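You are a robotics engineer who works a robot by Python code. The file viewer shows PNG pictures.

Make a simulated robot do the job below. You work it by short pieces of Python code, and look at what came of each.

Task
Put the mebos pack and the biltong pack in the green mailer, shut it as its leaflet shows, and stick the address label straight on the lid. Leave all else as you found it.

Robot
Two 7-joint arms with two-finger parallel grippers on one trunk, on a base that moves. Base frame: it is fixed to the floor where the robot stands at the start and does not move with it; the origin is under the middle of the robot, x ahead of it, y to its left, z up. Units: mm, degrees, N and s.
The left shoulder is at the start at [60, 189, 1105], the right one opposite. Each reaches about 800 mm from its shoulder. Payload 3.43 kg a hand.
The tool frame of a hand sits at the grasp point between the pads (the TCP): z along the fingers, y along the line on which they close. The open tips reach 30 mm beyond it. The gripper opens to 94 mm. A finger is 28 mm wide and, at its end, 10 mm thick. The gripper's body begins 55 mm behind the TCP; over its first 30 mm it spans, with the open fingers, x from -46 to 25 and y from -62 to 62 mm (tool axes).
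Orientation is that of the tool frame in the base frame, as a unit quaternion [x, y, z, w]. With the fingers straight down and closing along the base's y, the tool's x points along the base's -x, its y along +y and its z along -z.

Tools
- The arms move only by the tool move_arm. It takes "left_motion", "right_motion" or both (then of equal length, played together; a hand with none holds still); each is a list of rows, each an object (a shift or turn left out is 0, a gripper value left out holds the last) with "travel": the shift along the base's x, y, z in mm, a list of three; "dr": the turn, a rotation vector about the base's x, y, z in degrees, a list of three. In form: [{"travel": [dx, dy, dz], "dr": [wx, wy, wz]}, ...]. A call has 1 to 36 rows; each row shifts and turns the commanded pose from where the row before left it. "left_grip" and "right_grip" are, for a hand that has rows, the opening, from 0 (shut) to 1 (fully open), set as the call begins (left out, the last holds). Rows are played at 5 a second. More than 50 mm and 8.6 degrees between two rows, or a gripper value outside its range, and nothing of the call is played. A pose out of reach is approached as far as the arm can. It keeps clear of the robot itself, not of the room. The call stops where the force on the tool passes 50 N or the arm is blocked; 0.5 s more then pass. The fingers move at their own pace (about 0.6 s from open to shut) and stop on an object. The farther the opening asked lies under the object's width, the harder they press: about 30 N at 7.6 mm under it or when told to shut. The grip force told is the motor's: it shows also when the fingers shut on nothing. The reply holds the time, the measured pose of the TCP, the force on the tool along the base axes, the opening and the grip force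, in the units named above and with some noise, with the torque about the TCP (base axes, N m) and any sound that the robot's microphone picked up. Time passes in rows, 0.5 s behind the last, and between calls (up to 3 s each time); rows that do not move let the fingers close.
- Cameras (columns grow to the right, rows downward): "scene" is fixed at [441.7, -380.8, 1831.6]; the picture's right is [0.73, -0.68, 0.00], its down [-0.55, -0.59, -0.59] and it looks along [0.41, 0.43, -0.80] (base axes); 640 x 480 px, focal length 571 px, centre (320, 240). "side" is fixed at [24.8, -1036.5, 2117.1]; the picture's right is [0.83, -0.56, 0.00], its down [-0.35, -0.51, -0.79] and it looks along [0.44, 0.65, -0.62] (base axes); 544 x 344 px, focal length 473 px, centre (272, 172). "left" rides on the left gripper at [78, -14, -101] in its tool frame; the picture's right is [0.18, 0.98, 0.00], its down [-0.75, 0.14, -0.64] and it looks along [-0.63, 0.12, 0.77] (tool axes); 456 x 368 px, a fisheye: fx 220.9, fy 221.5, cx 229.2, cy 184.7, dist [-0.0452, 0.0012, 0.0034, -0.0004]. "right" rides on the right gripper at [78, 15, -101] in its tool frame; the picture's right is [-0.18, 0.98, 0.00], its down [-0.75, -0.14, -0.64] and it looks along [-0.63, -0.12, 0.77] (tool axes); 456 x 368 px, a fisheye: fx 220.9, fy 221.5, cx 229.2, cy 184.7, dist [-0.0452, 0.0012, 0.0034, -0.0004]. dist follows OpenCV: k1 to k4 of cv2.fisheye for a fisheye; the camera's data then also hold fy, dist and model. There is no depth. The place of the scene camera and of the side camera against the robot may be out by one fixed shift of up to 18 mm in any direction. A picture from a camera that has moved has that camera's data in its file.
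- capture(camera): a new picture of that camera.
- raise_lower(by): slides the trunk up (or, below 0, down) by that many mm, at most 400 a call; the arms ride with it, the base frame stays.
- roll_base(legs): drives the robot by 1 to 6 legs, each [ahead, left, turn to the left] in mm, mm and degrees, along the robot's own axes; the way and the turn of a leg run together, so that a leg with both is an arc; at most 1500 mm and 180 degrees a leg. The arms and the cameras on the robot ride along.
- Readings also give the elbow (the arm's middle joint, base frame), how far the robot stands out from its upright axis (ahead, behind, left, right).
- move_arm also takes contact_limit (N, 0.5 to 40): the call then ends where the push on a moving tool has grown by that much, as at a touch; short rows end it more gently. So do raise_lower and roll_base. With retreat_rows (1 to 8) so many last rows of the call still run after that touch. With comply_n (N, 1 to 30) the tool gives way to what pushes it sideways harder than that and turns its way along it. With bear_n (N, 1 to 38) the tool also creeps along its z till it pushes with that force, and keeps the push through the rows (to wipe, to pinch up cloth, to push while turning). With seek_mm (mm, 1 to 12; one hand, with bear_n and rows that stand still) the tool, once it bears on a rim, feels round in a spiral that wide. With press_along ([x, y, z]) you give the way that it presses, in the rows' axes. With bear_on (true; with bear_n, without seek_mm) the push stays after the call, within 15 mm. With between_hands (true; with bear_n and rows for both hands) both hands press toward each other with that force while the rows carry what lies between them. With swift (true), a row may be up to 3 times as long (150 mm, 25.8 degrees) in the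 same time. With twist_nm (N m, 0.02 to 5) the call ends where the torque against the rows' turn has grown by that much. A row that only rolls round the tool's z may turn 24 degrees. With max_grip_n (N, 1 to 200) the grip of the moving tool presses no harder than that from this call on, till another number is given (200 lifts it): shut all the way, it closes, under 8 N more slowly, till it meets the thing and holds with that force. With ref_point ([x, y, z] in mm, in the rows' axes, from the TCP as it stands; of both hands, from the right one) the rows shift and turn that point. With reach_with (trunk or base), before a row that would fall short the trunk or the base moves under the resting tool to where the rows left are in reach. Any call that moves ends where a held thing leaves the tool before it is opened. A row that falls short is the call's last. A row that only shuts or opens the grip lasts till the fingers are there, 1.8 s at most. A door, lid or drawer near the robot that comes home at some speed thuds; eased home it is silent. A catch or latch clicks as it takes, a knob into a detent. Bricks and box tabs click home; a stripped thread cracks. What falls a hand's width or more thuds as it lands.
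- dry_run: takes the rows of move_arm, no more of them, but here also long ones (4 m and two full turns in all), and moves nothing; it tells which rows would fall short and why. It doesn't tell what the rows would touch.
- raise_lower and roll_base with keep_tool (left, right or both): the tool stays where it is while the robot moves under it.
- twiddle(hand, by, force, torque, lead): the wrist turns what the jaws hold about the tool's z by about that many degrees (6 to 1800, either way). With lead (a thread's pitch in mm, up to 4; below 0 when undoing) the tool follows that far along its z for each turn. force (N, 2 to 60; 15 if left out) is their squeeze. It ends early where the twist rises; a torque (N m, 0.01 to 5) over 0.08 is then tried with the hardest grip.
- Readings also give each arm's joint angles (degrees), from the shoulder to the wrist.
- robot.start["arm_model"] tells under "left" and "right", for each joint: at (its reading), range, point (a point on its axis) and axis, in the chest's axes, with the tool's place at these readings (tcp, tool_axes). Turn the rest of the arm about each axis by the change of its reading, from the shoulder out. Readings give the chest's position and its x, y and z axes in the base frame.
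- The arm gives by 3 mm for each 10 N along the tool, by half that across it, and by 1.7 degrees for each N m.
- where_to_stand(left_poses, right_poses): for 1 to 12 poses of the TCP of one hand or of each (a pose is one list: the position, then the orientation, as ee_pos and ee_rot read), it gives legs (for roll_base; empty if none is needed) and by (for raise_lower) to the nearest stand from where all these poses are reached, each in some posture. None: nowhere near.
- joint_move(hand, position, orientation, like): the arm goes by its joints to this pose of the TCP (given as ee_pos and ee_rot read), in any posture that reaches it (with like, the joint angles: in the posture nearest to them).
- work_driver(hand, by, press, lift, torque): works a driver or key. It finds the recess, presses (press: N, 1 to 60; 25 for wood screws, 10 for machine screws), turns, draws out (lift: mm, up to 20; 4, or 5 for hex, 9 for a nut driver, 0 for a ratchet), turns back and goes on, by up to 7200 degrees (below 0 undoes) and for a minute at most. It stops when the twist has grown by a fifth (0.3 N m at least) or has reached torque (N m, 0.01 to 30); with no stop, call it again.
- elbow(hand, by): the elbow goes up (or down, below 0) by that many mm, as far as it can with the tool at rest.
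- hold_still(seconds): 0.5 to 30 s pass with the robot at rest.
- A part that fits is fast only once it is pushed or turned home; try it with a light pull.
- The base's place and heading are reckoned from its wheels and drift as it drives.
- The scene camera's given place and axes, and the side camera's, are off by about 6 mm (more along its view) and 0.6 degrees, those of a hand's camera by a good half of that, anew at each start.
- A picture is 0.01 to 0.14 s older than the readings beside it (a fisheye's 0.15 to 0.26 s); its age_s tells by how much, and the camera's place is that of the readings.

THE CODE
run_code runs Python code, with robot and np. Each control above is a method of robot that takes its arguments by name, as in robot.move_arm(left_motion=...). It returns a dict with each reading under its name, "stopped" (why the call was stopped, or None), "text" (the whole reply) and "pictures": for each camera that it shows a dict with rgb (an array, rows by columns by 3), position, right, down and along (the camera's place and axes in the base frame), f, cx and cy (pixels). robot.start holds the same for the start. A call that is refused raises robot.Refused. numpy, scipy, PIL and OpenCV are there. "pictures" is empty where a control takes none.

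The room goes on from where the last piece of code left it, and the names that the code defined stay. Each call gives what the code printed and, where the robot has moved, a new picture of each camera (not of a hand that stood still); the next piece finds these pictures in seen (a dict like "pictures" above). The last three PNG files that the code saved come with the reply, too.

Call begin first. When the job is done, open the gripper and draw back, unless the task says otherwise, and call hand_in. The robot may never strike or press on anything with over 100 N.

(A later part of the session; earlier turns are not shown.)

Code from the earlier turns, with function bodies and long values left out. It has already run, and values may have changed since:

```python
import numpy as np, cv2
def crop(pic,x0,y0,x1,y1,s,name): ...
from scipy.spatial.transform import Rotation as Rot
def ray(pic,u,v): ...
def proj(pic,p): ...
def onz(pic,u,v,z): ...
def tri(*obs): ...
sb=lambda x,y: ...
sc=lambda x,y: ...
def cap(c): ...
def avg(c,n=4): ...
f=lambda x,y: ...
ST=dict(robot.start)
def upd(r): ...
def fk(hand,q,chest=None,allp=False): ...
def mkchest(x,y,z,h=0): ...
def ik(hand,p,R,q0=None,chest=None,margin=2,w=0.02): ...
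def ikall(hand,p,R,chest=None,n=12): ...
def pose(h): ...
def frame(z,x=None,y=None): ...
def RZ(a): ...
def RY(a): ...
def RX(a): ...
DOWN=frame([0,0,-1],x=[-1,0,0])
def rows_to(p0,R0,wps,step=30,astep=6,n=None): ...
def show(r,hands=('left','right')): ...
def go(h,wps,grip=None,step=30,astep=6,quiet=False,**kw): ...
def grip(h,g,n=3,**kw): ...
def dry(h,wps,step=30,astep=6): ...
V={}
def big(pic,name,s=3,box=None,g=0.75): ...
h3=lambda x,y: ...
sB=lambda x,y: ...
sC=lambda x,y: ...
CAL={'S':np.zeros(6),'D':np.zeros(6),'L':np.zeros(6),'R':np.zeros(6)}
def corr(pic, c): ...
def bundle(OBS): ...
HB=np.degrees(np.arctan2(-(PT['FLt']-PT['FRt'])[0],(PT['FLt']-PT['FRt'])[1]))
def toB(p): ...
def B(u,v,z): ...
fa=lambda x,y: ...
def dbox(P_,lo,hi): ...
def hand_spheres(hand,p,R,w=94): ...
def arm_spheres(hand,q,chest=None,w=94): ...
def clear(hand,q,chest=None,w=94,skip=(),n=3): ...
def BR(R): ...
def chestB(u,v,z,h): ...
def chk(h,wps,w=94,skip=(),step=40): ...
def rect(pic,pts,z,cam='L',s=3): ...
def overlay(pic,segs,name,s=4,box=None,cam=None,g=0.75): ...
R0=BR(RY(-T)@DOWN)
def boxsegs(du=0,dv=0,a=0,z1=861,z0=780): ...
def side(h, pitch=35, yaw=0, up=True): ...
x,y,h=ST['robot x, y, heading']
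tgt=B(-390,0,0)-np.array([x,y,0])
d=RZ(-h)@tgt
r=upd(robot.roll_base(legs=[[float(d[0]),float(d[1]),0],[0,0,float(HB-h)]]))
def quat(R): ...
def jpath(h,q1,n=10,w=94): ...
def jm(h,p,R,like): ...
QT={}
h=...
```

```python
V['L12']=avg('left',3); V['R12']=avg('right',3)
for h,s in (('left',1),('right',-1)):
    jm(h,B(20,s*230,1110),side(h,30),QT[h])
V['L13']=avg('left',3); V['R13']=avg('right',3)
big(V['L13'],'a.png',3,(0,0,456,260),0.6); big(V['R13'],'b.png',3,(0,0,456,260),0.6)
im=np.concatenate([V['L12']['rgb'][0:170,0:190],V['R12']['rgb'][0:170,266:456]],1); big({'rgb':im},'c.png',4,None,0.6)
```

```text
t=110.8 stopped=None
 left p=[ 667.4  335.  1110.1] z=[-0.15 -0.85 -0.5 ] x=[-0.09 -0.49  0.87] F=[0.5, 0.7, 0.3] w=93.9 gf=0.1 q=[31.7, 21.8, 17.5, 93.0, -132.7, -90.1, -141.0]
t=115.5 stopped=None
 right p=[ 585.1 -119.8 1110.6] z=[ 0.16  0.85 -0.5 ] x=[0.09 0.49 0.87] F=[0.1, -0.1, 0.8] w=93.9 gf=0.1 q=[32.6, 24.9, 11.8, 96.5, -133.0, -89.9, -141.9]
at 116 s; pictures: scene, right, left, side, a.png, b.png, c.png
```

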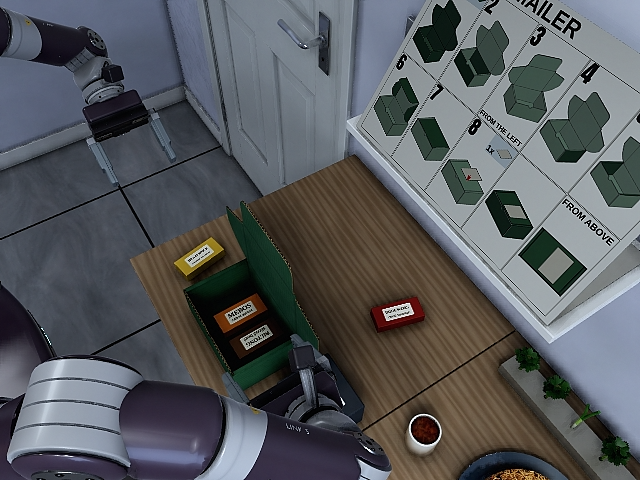

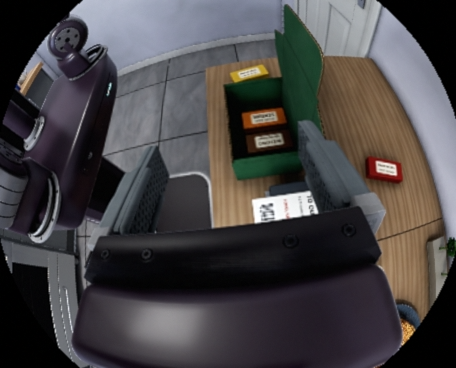

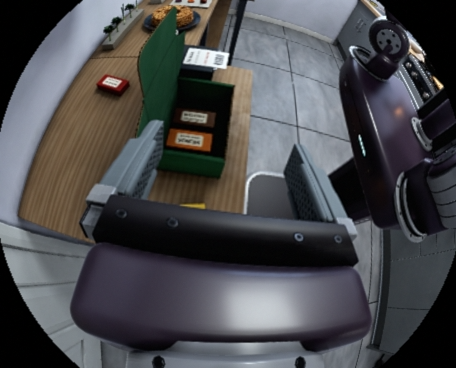

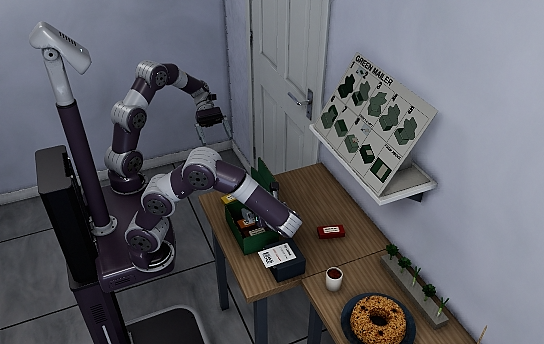

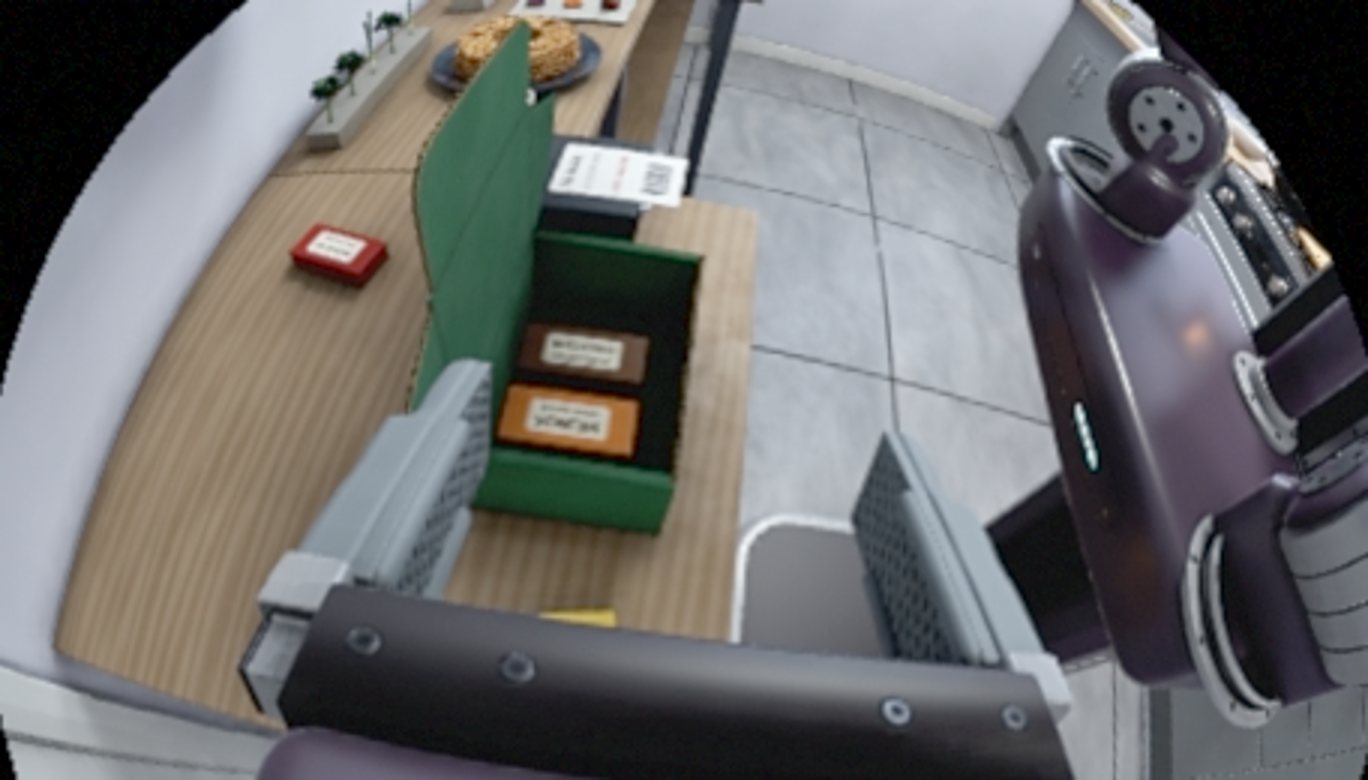

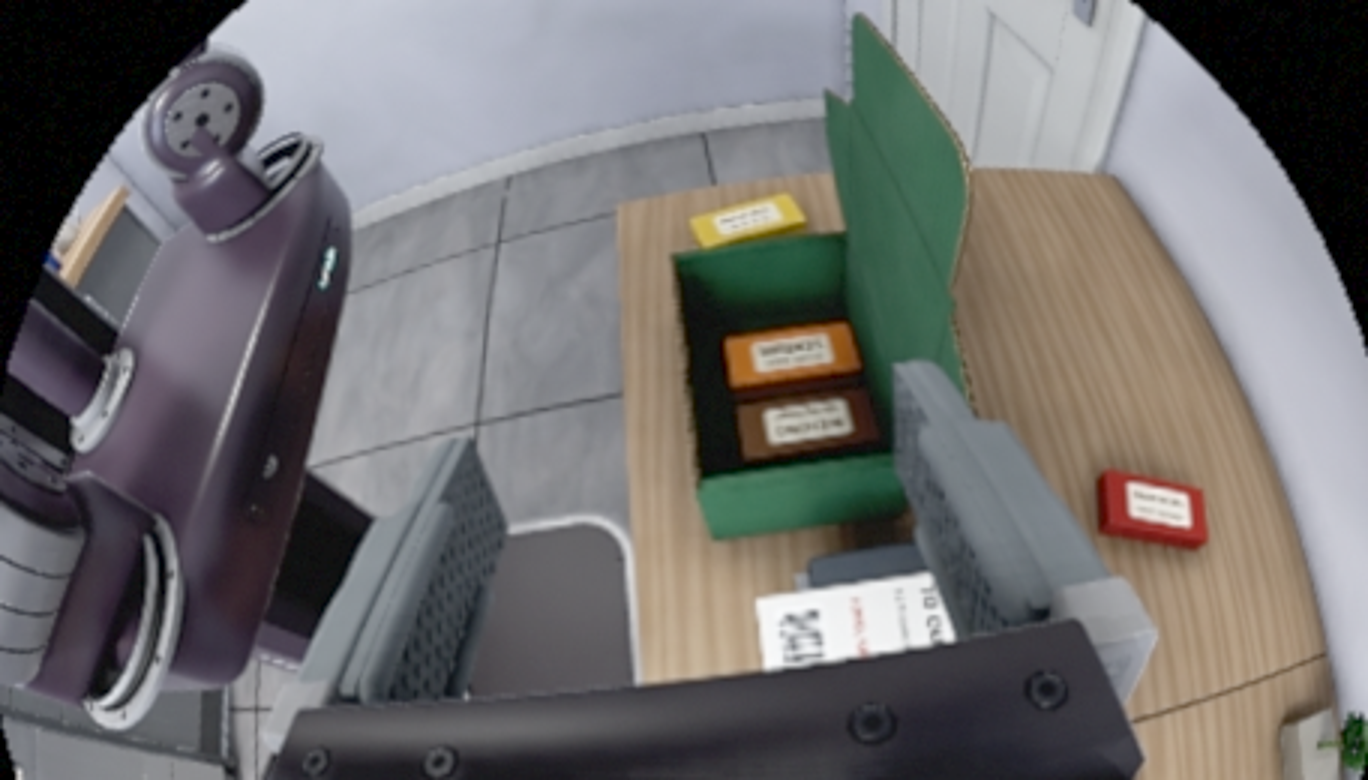

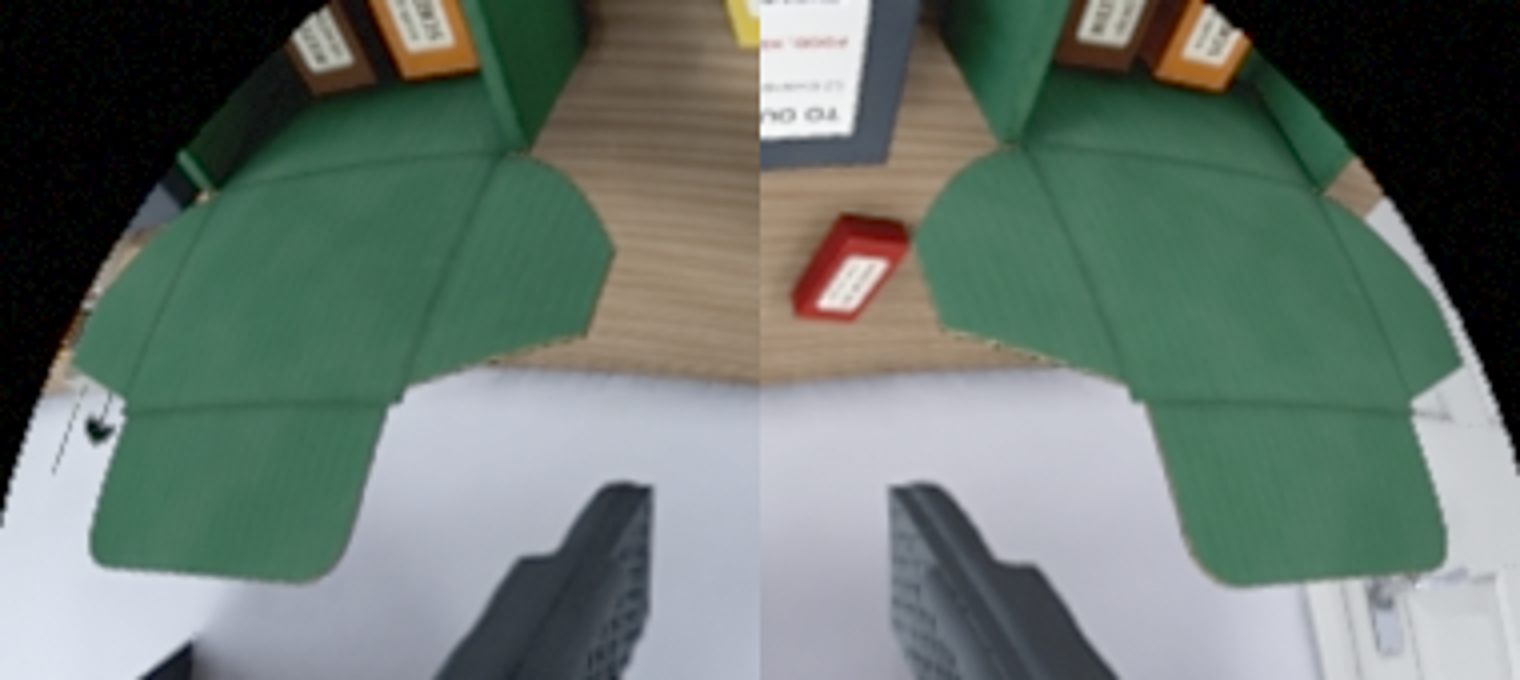

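```python
def onplane(pic,u,v,p0,n):
    o,d=ray(pic,u,v); return o+d*((p0-o)@n)/(d@n)
cl=corr(V['L12'],CAL['L']); cr=corr(V['R12'],CAL['R'])
l4=lambda x,y:((x+.5)/4-.5,(y+.5)/4-.5); r4=lambda x,y:(266+(x-760+.5)/4-.5,(y+.5)/4-.5)
for n,a,b in [('dustL top',(587,334),(1459,367)),('dustR top',(73,368),(943,329)),('creaseL',(388,403),(1412,413)),('creaseR',(126,413),(1146,403)),('hingeL',(502,152),(1316,192)),('hingeR',(214,193),(1027,142))]:
    p,e=tri((cl,*l4(*a)),(cr,*r4(*b))); print(n,toB(p),e)
nU=RZ(HB)@np.array([1.,0,0])
print('L'); 
for a in [(502,152),(530,155),(570,178),(598,215),(615,249),(587,334),(406,385),(403,401),(388,403),(349,548),(335,571),(305,583),(200,576),(110,569),(91,550)]: print(a,toB(onplane(cl,*l4(*a),B(137,0,0),nU)).round(0))
print('R')
for a in [(1027,142),(1000,146),(960,167),(930,205),(916,242),(943,329),(1128,385),(1132,400),(1146,403),(1192,555),(1208,576),(1238,587),(1330,580),(1425,572),(1447,550)]: print(a,toB(onplane(cr,*r4(*a),B(137,0,0),nU)).round(0))
```

```text
dustL top [144.05 164.16 962.9 ] [0.8, 0.8]
dustR top [ 141.79 -167.21  962.4 ] [1.0, 1.0]
creaseL [138.44  86.7  997.6 ] [0.1, 0.1]
creaseR [139.46 -88.55 996.8 ] [0.6, 0.6]
hingeL [137.96  92.1  865.6 ] [0.4, 0.4]
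hingeR [135.1  -95.34 864.7 ] [1.1, 1.1]
L
(502, 152) [137.  92. 866.]
(530, 155) [137. 108. 869.]
(570, 178) [137. 133. 884.]
(598, 215) [137. 153. 906.]
(615, 249) [137. 166. 924.]
(587, 334) [137. 167. 966.]
(406, 385) [137.  94. 990.]
(403, 401) [137.  95. 998.]
(388, 403) [137.  88. 998.]
(349, 548) [ 137.   89. 1058.]
(335, 571) [ 137.   85. 1068.]
(305, 583) [ 137.   71. 1073.]
(200, 576) [ 137.    9. 1074.]
(110, 569) [ 137.  -59. 1074.]
(91, 550) [ 137.  -80. 1065.]
R
(1027, 142) [137. -94. 861.]
(1000, 146) [ 137. -109.  865.]
(960, 167) [ 137. -134.  879.]
(930, 205) [ 137. -155.  902.]
(916, 242) [ 137. -167.  922.]
(943, 329) [ 137. -169.  964.]
(1128, 385) [137. -96. 991.]
(1132, 400) [137. -97. 997.]
(1146, 403) [137. -90. 999.]
(1192, 555) [ 137.  -90. 1060.]
(1208, 576) [ 137.  -85. 1069.]
(1238, 587) [ 137.  -71. 1074.]
(1330, 580) [ 137.  -17. 1075.]
(1425, 572) [ 137.   54. 1075.]
(1447, 550) [ 137.   78. 1066.]
at 116 s; pictures: none, as the robot has not moved
```

```python
MS=dict(du=0,dv=-1,yaw=0,al=90,fL=0,fR=0,fT=0)
HU,HZ,LL,DV=137.,863.,134.,94.
def MB(p,m): return B(*(RZ(m['yaw'])@(np.array(p,float)-[68,0,0])+[68+m['du'],m['dv'],0]))
def lidpt(s,v,w,m):
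    a=np.radians(m['al']); return np.array([HU-s*np.cos(a)-w*np.sin(a),v,HZ+s*np.sin(a)-w*np.cos(a)])
def dustpt(side_,s,w,m,off=0):
    f=np.radians(m['fL'] if side_>0 else m['fR']); return lidpt(s,side_*(DV+w*np.cos(f)+off*np.sin(f)),w*np.sin(f)-off*np.cos(f),m)
def tuckpt(v,w,m,off=0):
    f=np.radians(m['fT']); return lidpt(LL+w*np.cos(f)+off*np.sin(f),v,w*np.sin(f)-off*np.cos(f),m)
DO=[(0,0),(4,15),(18,40),(41,60),(60,73),(101,73),(127,0)]
TO=[(89,0),(89,60),(85,71),(71,77),(-71,77),(-85,71),(-89,60),(-89,0)]
def msegs(**kw):
    m=dict(MS); m.update(kw); S=[]
    S.append(([(0,103,861),(0,-103,861),(138,-103,861),(138,103,861),(0,103,861)],(255,0,255)))
    S.append(([(0,103,861),(0,103,780),(0,-103,780),(0,-103,861)],(255,0,255)))
    S.append(([lidpt(s,v,0,m) for s,v in [(0,DV),(LL,DV),(LL,-DV),(0,-DV)]],(0,255,255)))
    for sd in (1,-1): S.append(([dustpt(sd,s,w,m) for s,w in DO],(255,255,0)))
    S.append(([tuckpt(v,w,m) for v,w in TO],(255,80,0)))
    return [([MB(p,m) for p in pts],c) for pts,c in S]
def look(cams=('left','right'),n=2,ov=True,**kw):
    out={}
    for c,fn in zip(cams,('a.png','b.png','c.png')):
        pic=avg(c,n); out[c]=pic; k={'left':'L','right':'R','scene':'S','side':'D'}[c]
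        box,s={'L':((0,0,456,250),3),'R':((0,0,456,250),3),'S':((140,170,380,440),4),'D':((190,130,330,290),6)}[k]
        overlay(pic,msegs(**kw) if ov else [],fn,s,box,k,0.6)
    return out
RH=side('right',35)
wp=[(B(138,-200,1110),RH),(B(138,-135,1079),RH)]
chk('right',wp,50); dry('right',wp)
go('right',wp,grip=0.5)
RP=side('left',25)
wp=[(B(160,260,1030),RP),(B(165,215,972),RP)]
chk('left',wp,0); dry('left',wp)
go('left',wp,grip=0,max_grip_n=15)
L=look(('left','right','scene'))
```

```text
worst (26, 'lid', 'hand', array([ 138., -135., 1079.])) end q [  14.    39.3    7.5   79.  -126.1  -79.8 -126.9]
every row is in reach
t=117.6 stopped=None
 right p=[ 717.4  -43.6 1078.2] z=[ 0.14  0.8  -0.58] x=[0.1  0.57 0.82] F=[0.5, 0.1, -0.2] w=47.7 gf=0.1 q=[14.0, 37.8, 8.5, 78.7, -126.4, -80.3, -126.4]
worst (25, 'dust', 'hand', array([165., 215., 972.])) end q [  22.8   62.7   10.2   55.8 -123.5  -90.7 -134.1]
every row is in reach
t=119.9 stopped=None
 left p=[806.8 290.8 971.6] z=[-0.16 -0.89 -0.42] x=[-0.08 -0.41  0.91] F=[-0.1, -0.5, -0.7] w=38.5 gf=0.1 q=[22.7, 60.3, 12.1, 55.7, -123.4, -91.0, -134.0]
at 121 s; pictures: scene, right, left, side, a.png, b.png, c.png
```

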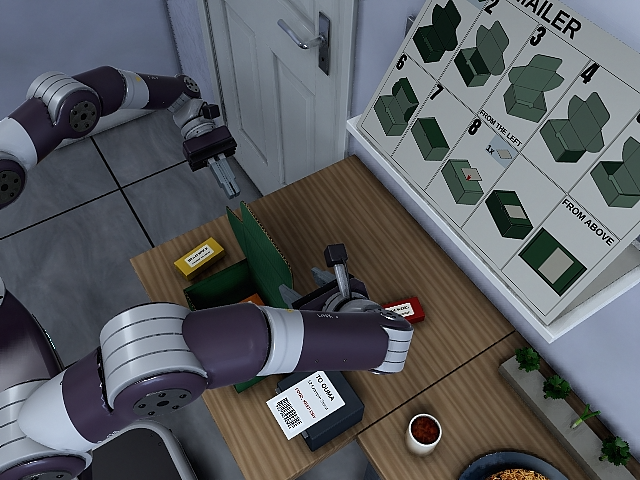

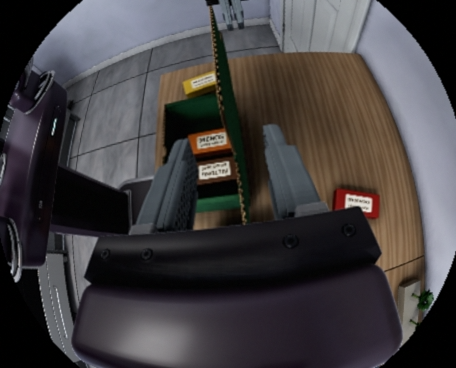

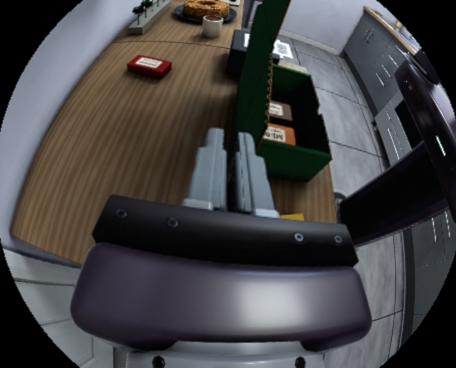

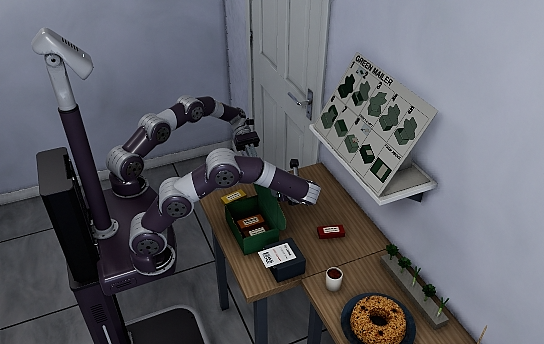

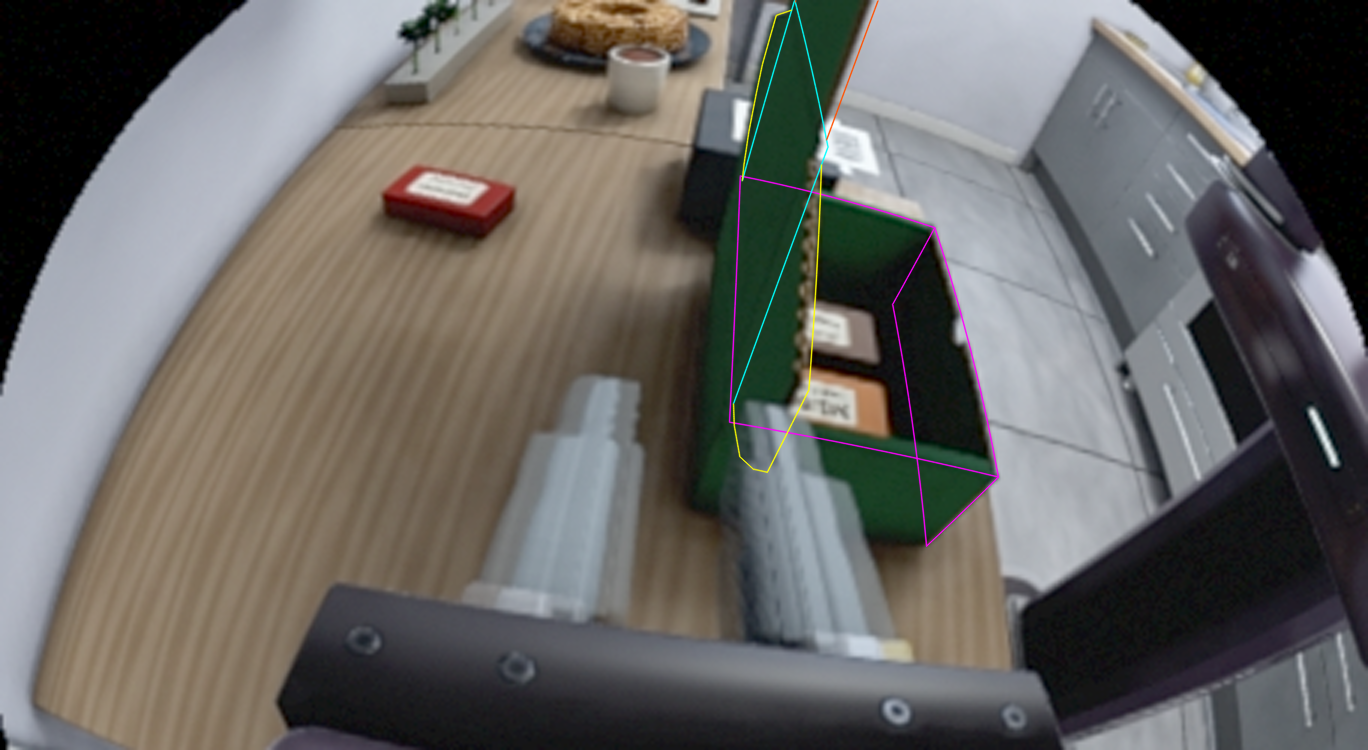

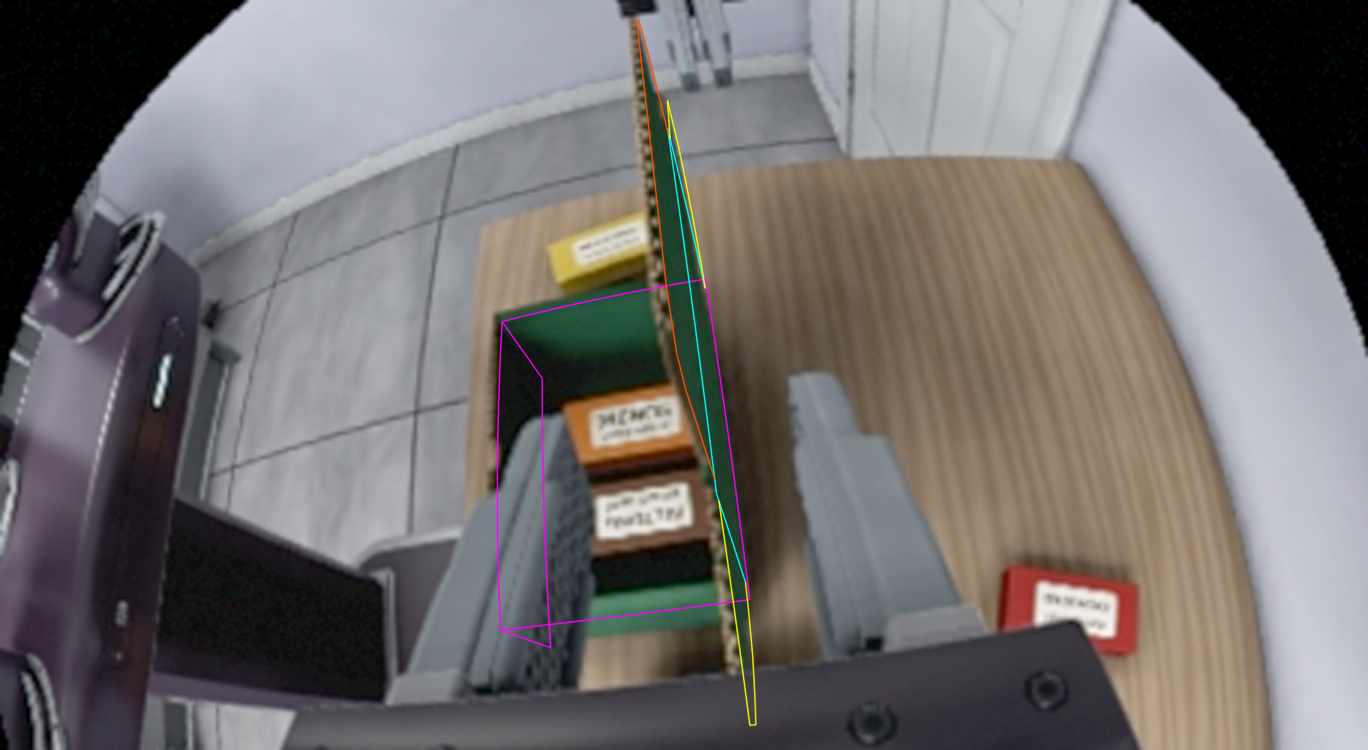

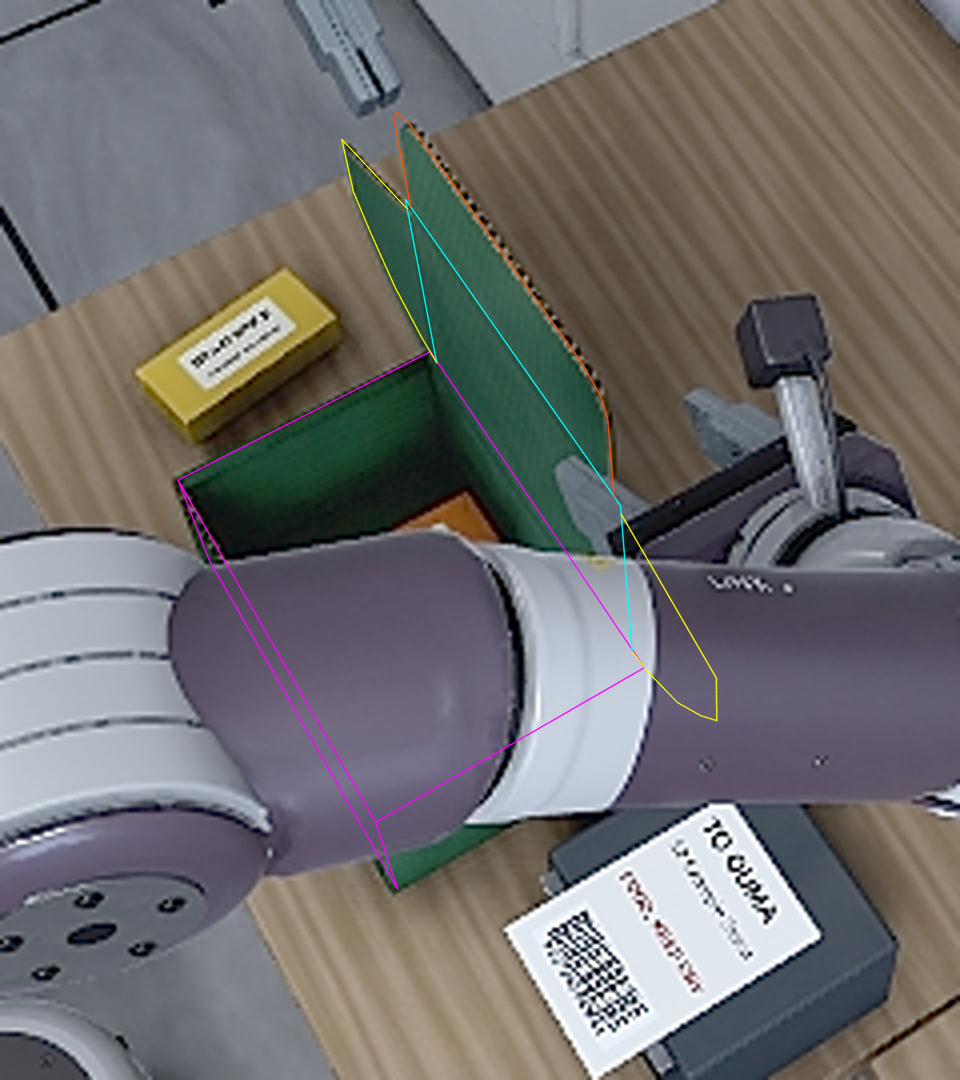

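```python
go('right',(B(137.5,-74,1036),RH),step=12,grip=0.35)
grip('right',0.12,n=3)
grip('right',0.0,n=6,max_grip_n=20)
def tipgo(h,pts,R,ball=6,**kw):
    return go(h,[(p-R[:,2]*(30-ball),R) for p in pts],**kw)
def arcpt(sd,phi,r=52,s=76,off=12,**kw):
    m=dict(MS); m.update(kw); m['fL']=m['fR']=phi
    return MB(dustpt(sd,s,r,m,off),m)
tipgo('left',[arcpt(1,0,off=24)],RP,step=12)
r=upd(robot.hold_still(seconds=1.5)); show(r); F0={h:np.array(r[h+'_force']) for h in ('left','right')}
L=look(('left','right','scene'))
```

```text
t=123.2 stopped=None
 right p=[ 728.    13.3 1035.8] z=[ 0.15  0.81 -0.57] x=[0.1  0.56 0.82] F=[-1.0, -0.3, -0.3] w=32.5 gf=0.1 q=[7.2, 37.5, 11.9, 82.3, -120.9, -72.0, -129.0]
t=124.1 stopped=None
 right p=[ 727.8   13.5 1035.9] z=[ 0.15  0.81 -0.57] x=[0.1  0.56 0.82] F=[0.1, -0.1, 0.5] w=11.7 gf=0.1 q=[7.2, 37.5, 11.9, 82.3, -120.9, -72.0, -128.9]
t=125.7 stopped=None
 right p=[ 727.7   13.2 1036. ] z=[ 0.15  0.81 -0.57] x=[0.1  0.56 0.82] F=[-0.1, 0.1, 2.8] w=6.7 gf=23.6 q=[7.2, 37.6, 11.8, 82.2, -121.0, -72.1, -128.8]
t=127.1 stopped=None
 left p=[795.7 246.  950.3] z=[-0.16 -0.89 -0.43] x=[-0.08 -0.42  0.91] F=[-0.1, -0.4, -0.1] w=0.1 gf=23.3 q=[18.1, 57.7, 16.1, 60.4, -120.2, -84.5, -137.0]
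t=128.6 stopped=None
 left p=[795.5 246.4 950.4] z=[-0.16 -0.89 -0.42] x=[-0.08 -0.42  0.91] F=[0.6, 0.7, -0.8] w=0.1 gf=23.7 q=[18.2, 57.6, 16.1, 60.6, -120.2, -84.5, -137.1]
 right p=[ 727.7   13.2 1036. ] z=[ 0.15  0.81 -0.57] x=[0.1  0.56 0.82] F=[-0.9, 0.6, 2.7] w=6.7 gf=23.2 q=[7.2, 37.6, 11.8, 82.2, -121.0, -72.1, -128.8]
at 129 s; pictures: scene, right, left, side, a.png, b.png, c.png
```

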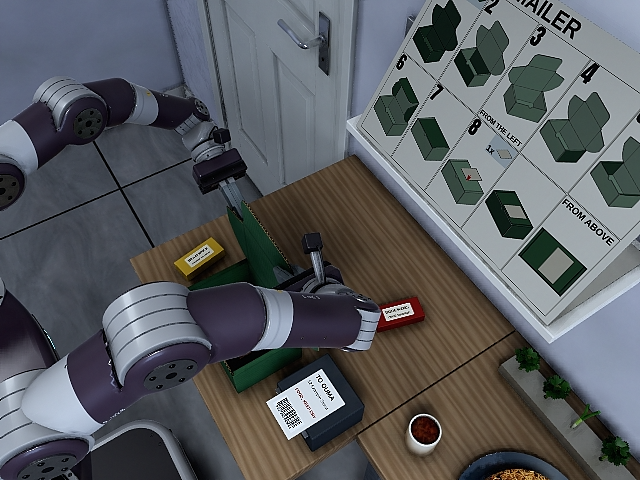

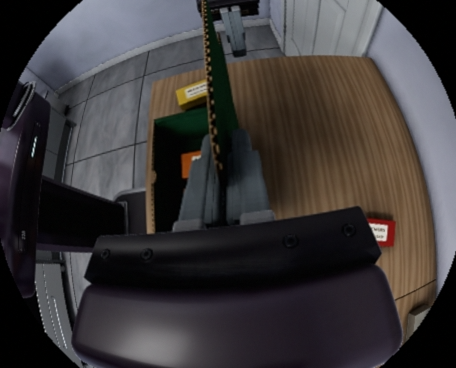

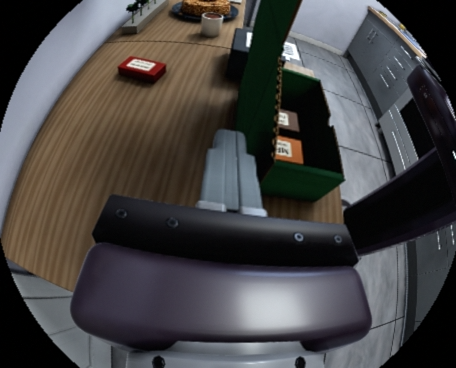

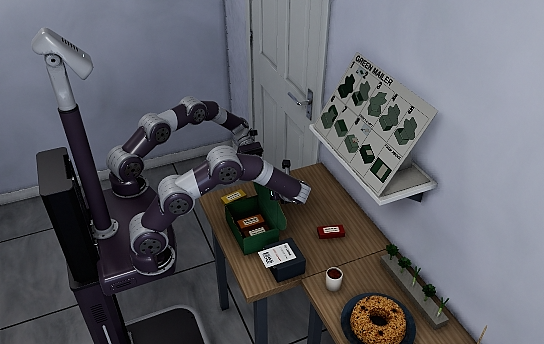

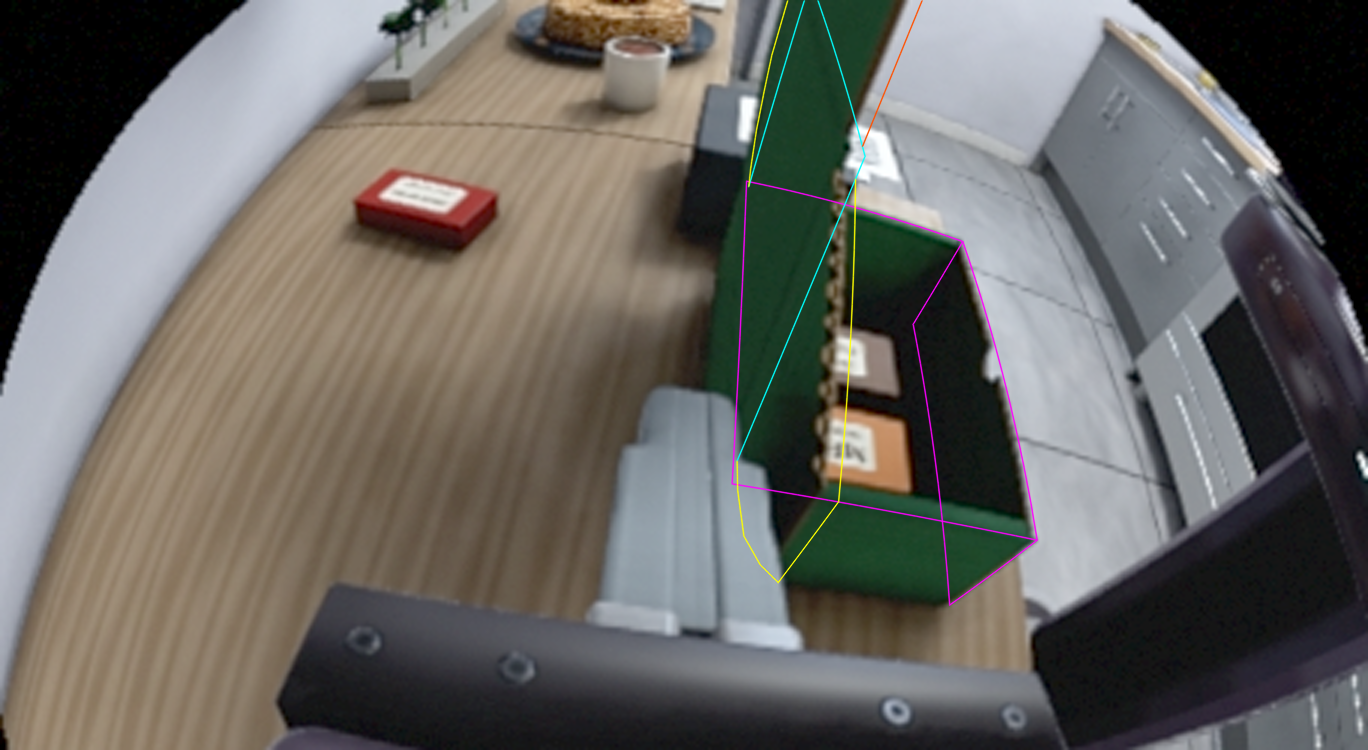

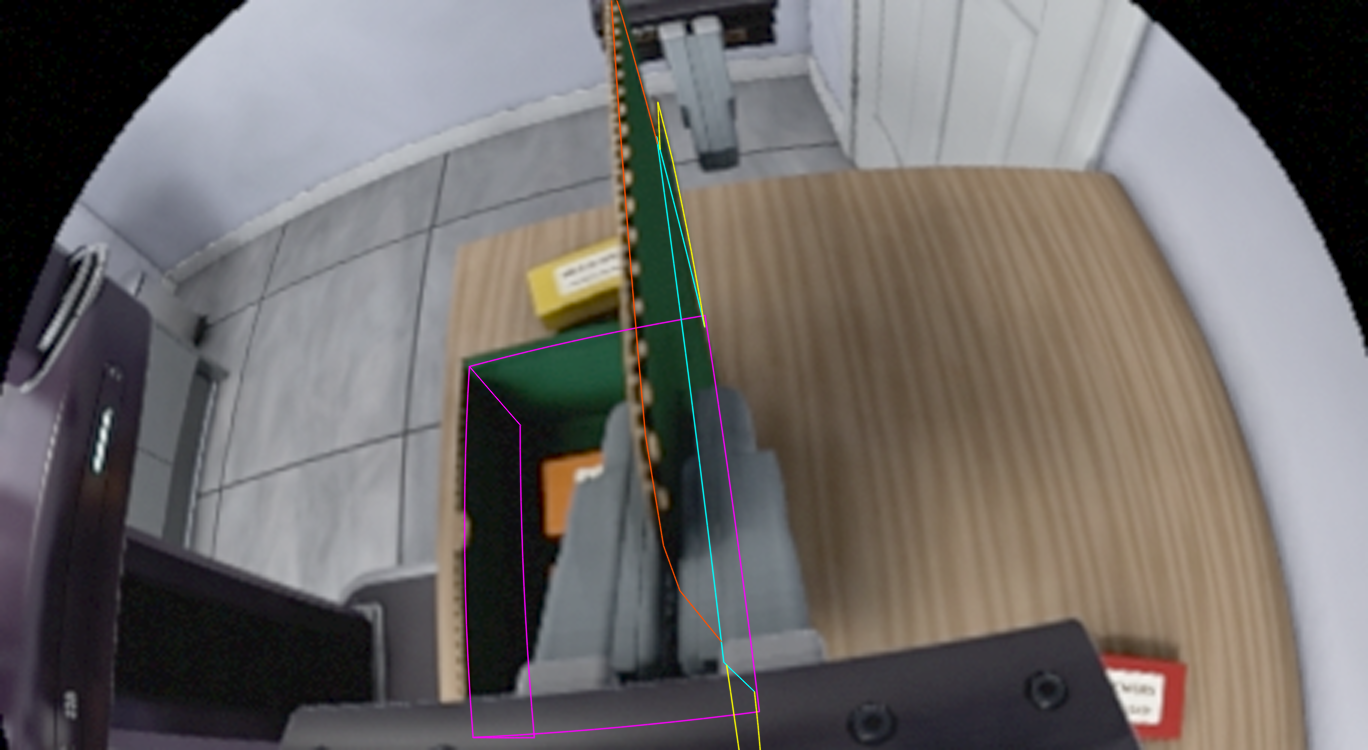

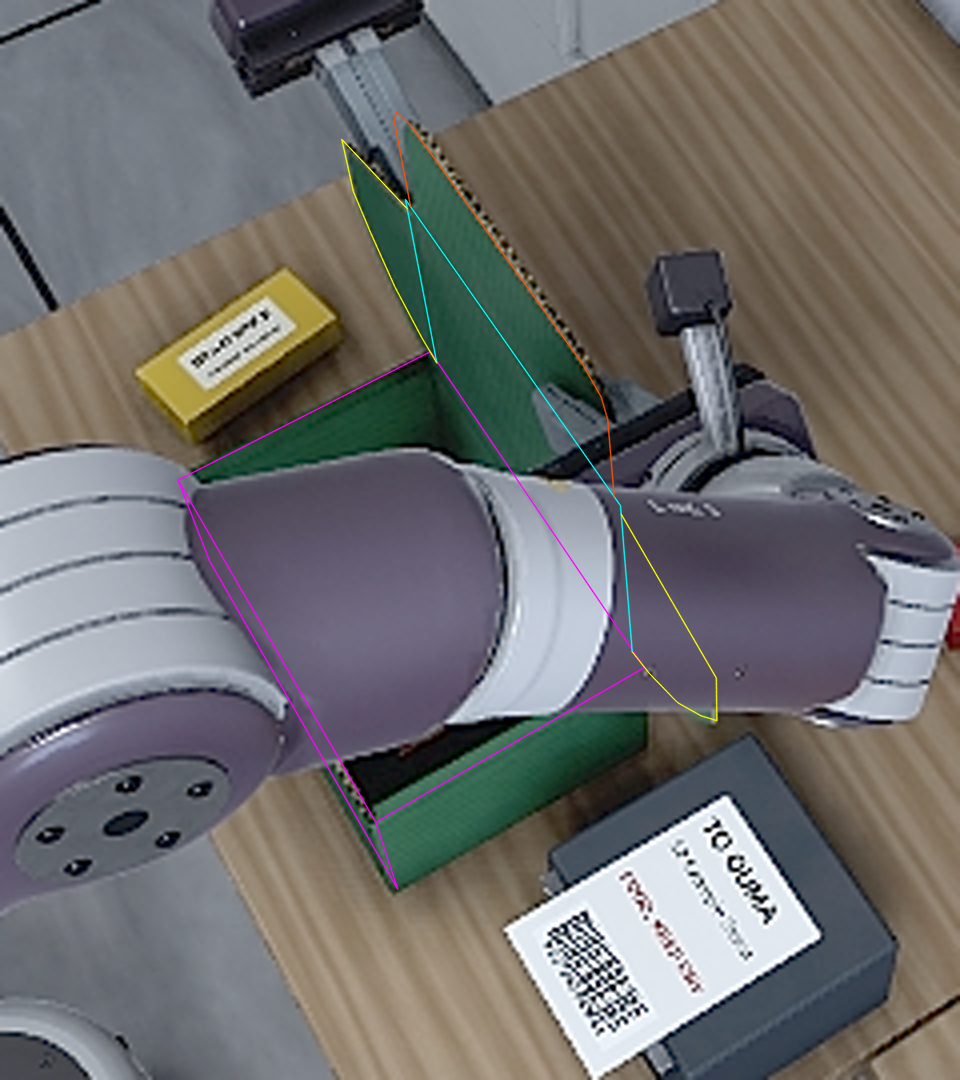

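```python
def fB(h): return RZ(-HB)@np.array(ST[h+'_force'])
def still(t=1.0):
    r=upd(robot.hold_still(seconds=t)); print('   F(u,v,z) L',fB('left'),'R',fB('right'), [r[k] for k in r if 'sound' in k]); return r
still(1.5)
for a in ([0],[10,20],[30,40],[50,60]):
    r=tipgo('left',[arcpt(1,k) for k in a],RP,step=4,contact_limit=8,quiet=True); print(a,r['stopped']); still(1.5)
    if r['stopped']: break
L=look(('left','right','scene'),fL=60)
```

```text
F(u,v,z) L [-0.13  0.69  0.  ] R [0.09 0.63 4.3 ] []
[0] None
   F(u,v,z) L [ 0.86 -0.25  0.6 ] R [0.1  0.02 2.8 ] []
[10, 20] None
   F(u,v,z) L [ 0.59  0.11 -0.1 ] R [-1.65  0.72  3.6 ] []
[30, 40] None
   F(u,v,z) L [ 2.29  1.94 -0.7 ] R [-0.5 -0.6  3.6] []
[50, 60] None
   F(u,v,z) L [ 1.66  0.91 -1.1 ] R [-2.54 -0.56  1.6 ] []
at 142 s; pictures: scene, left, side, a.png, b.png, c.png
```

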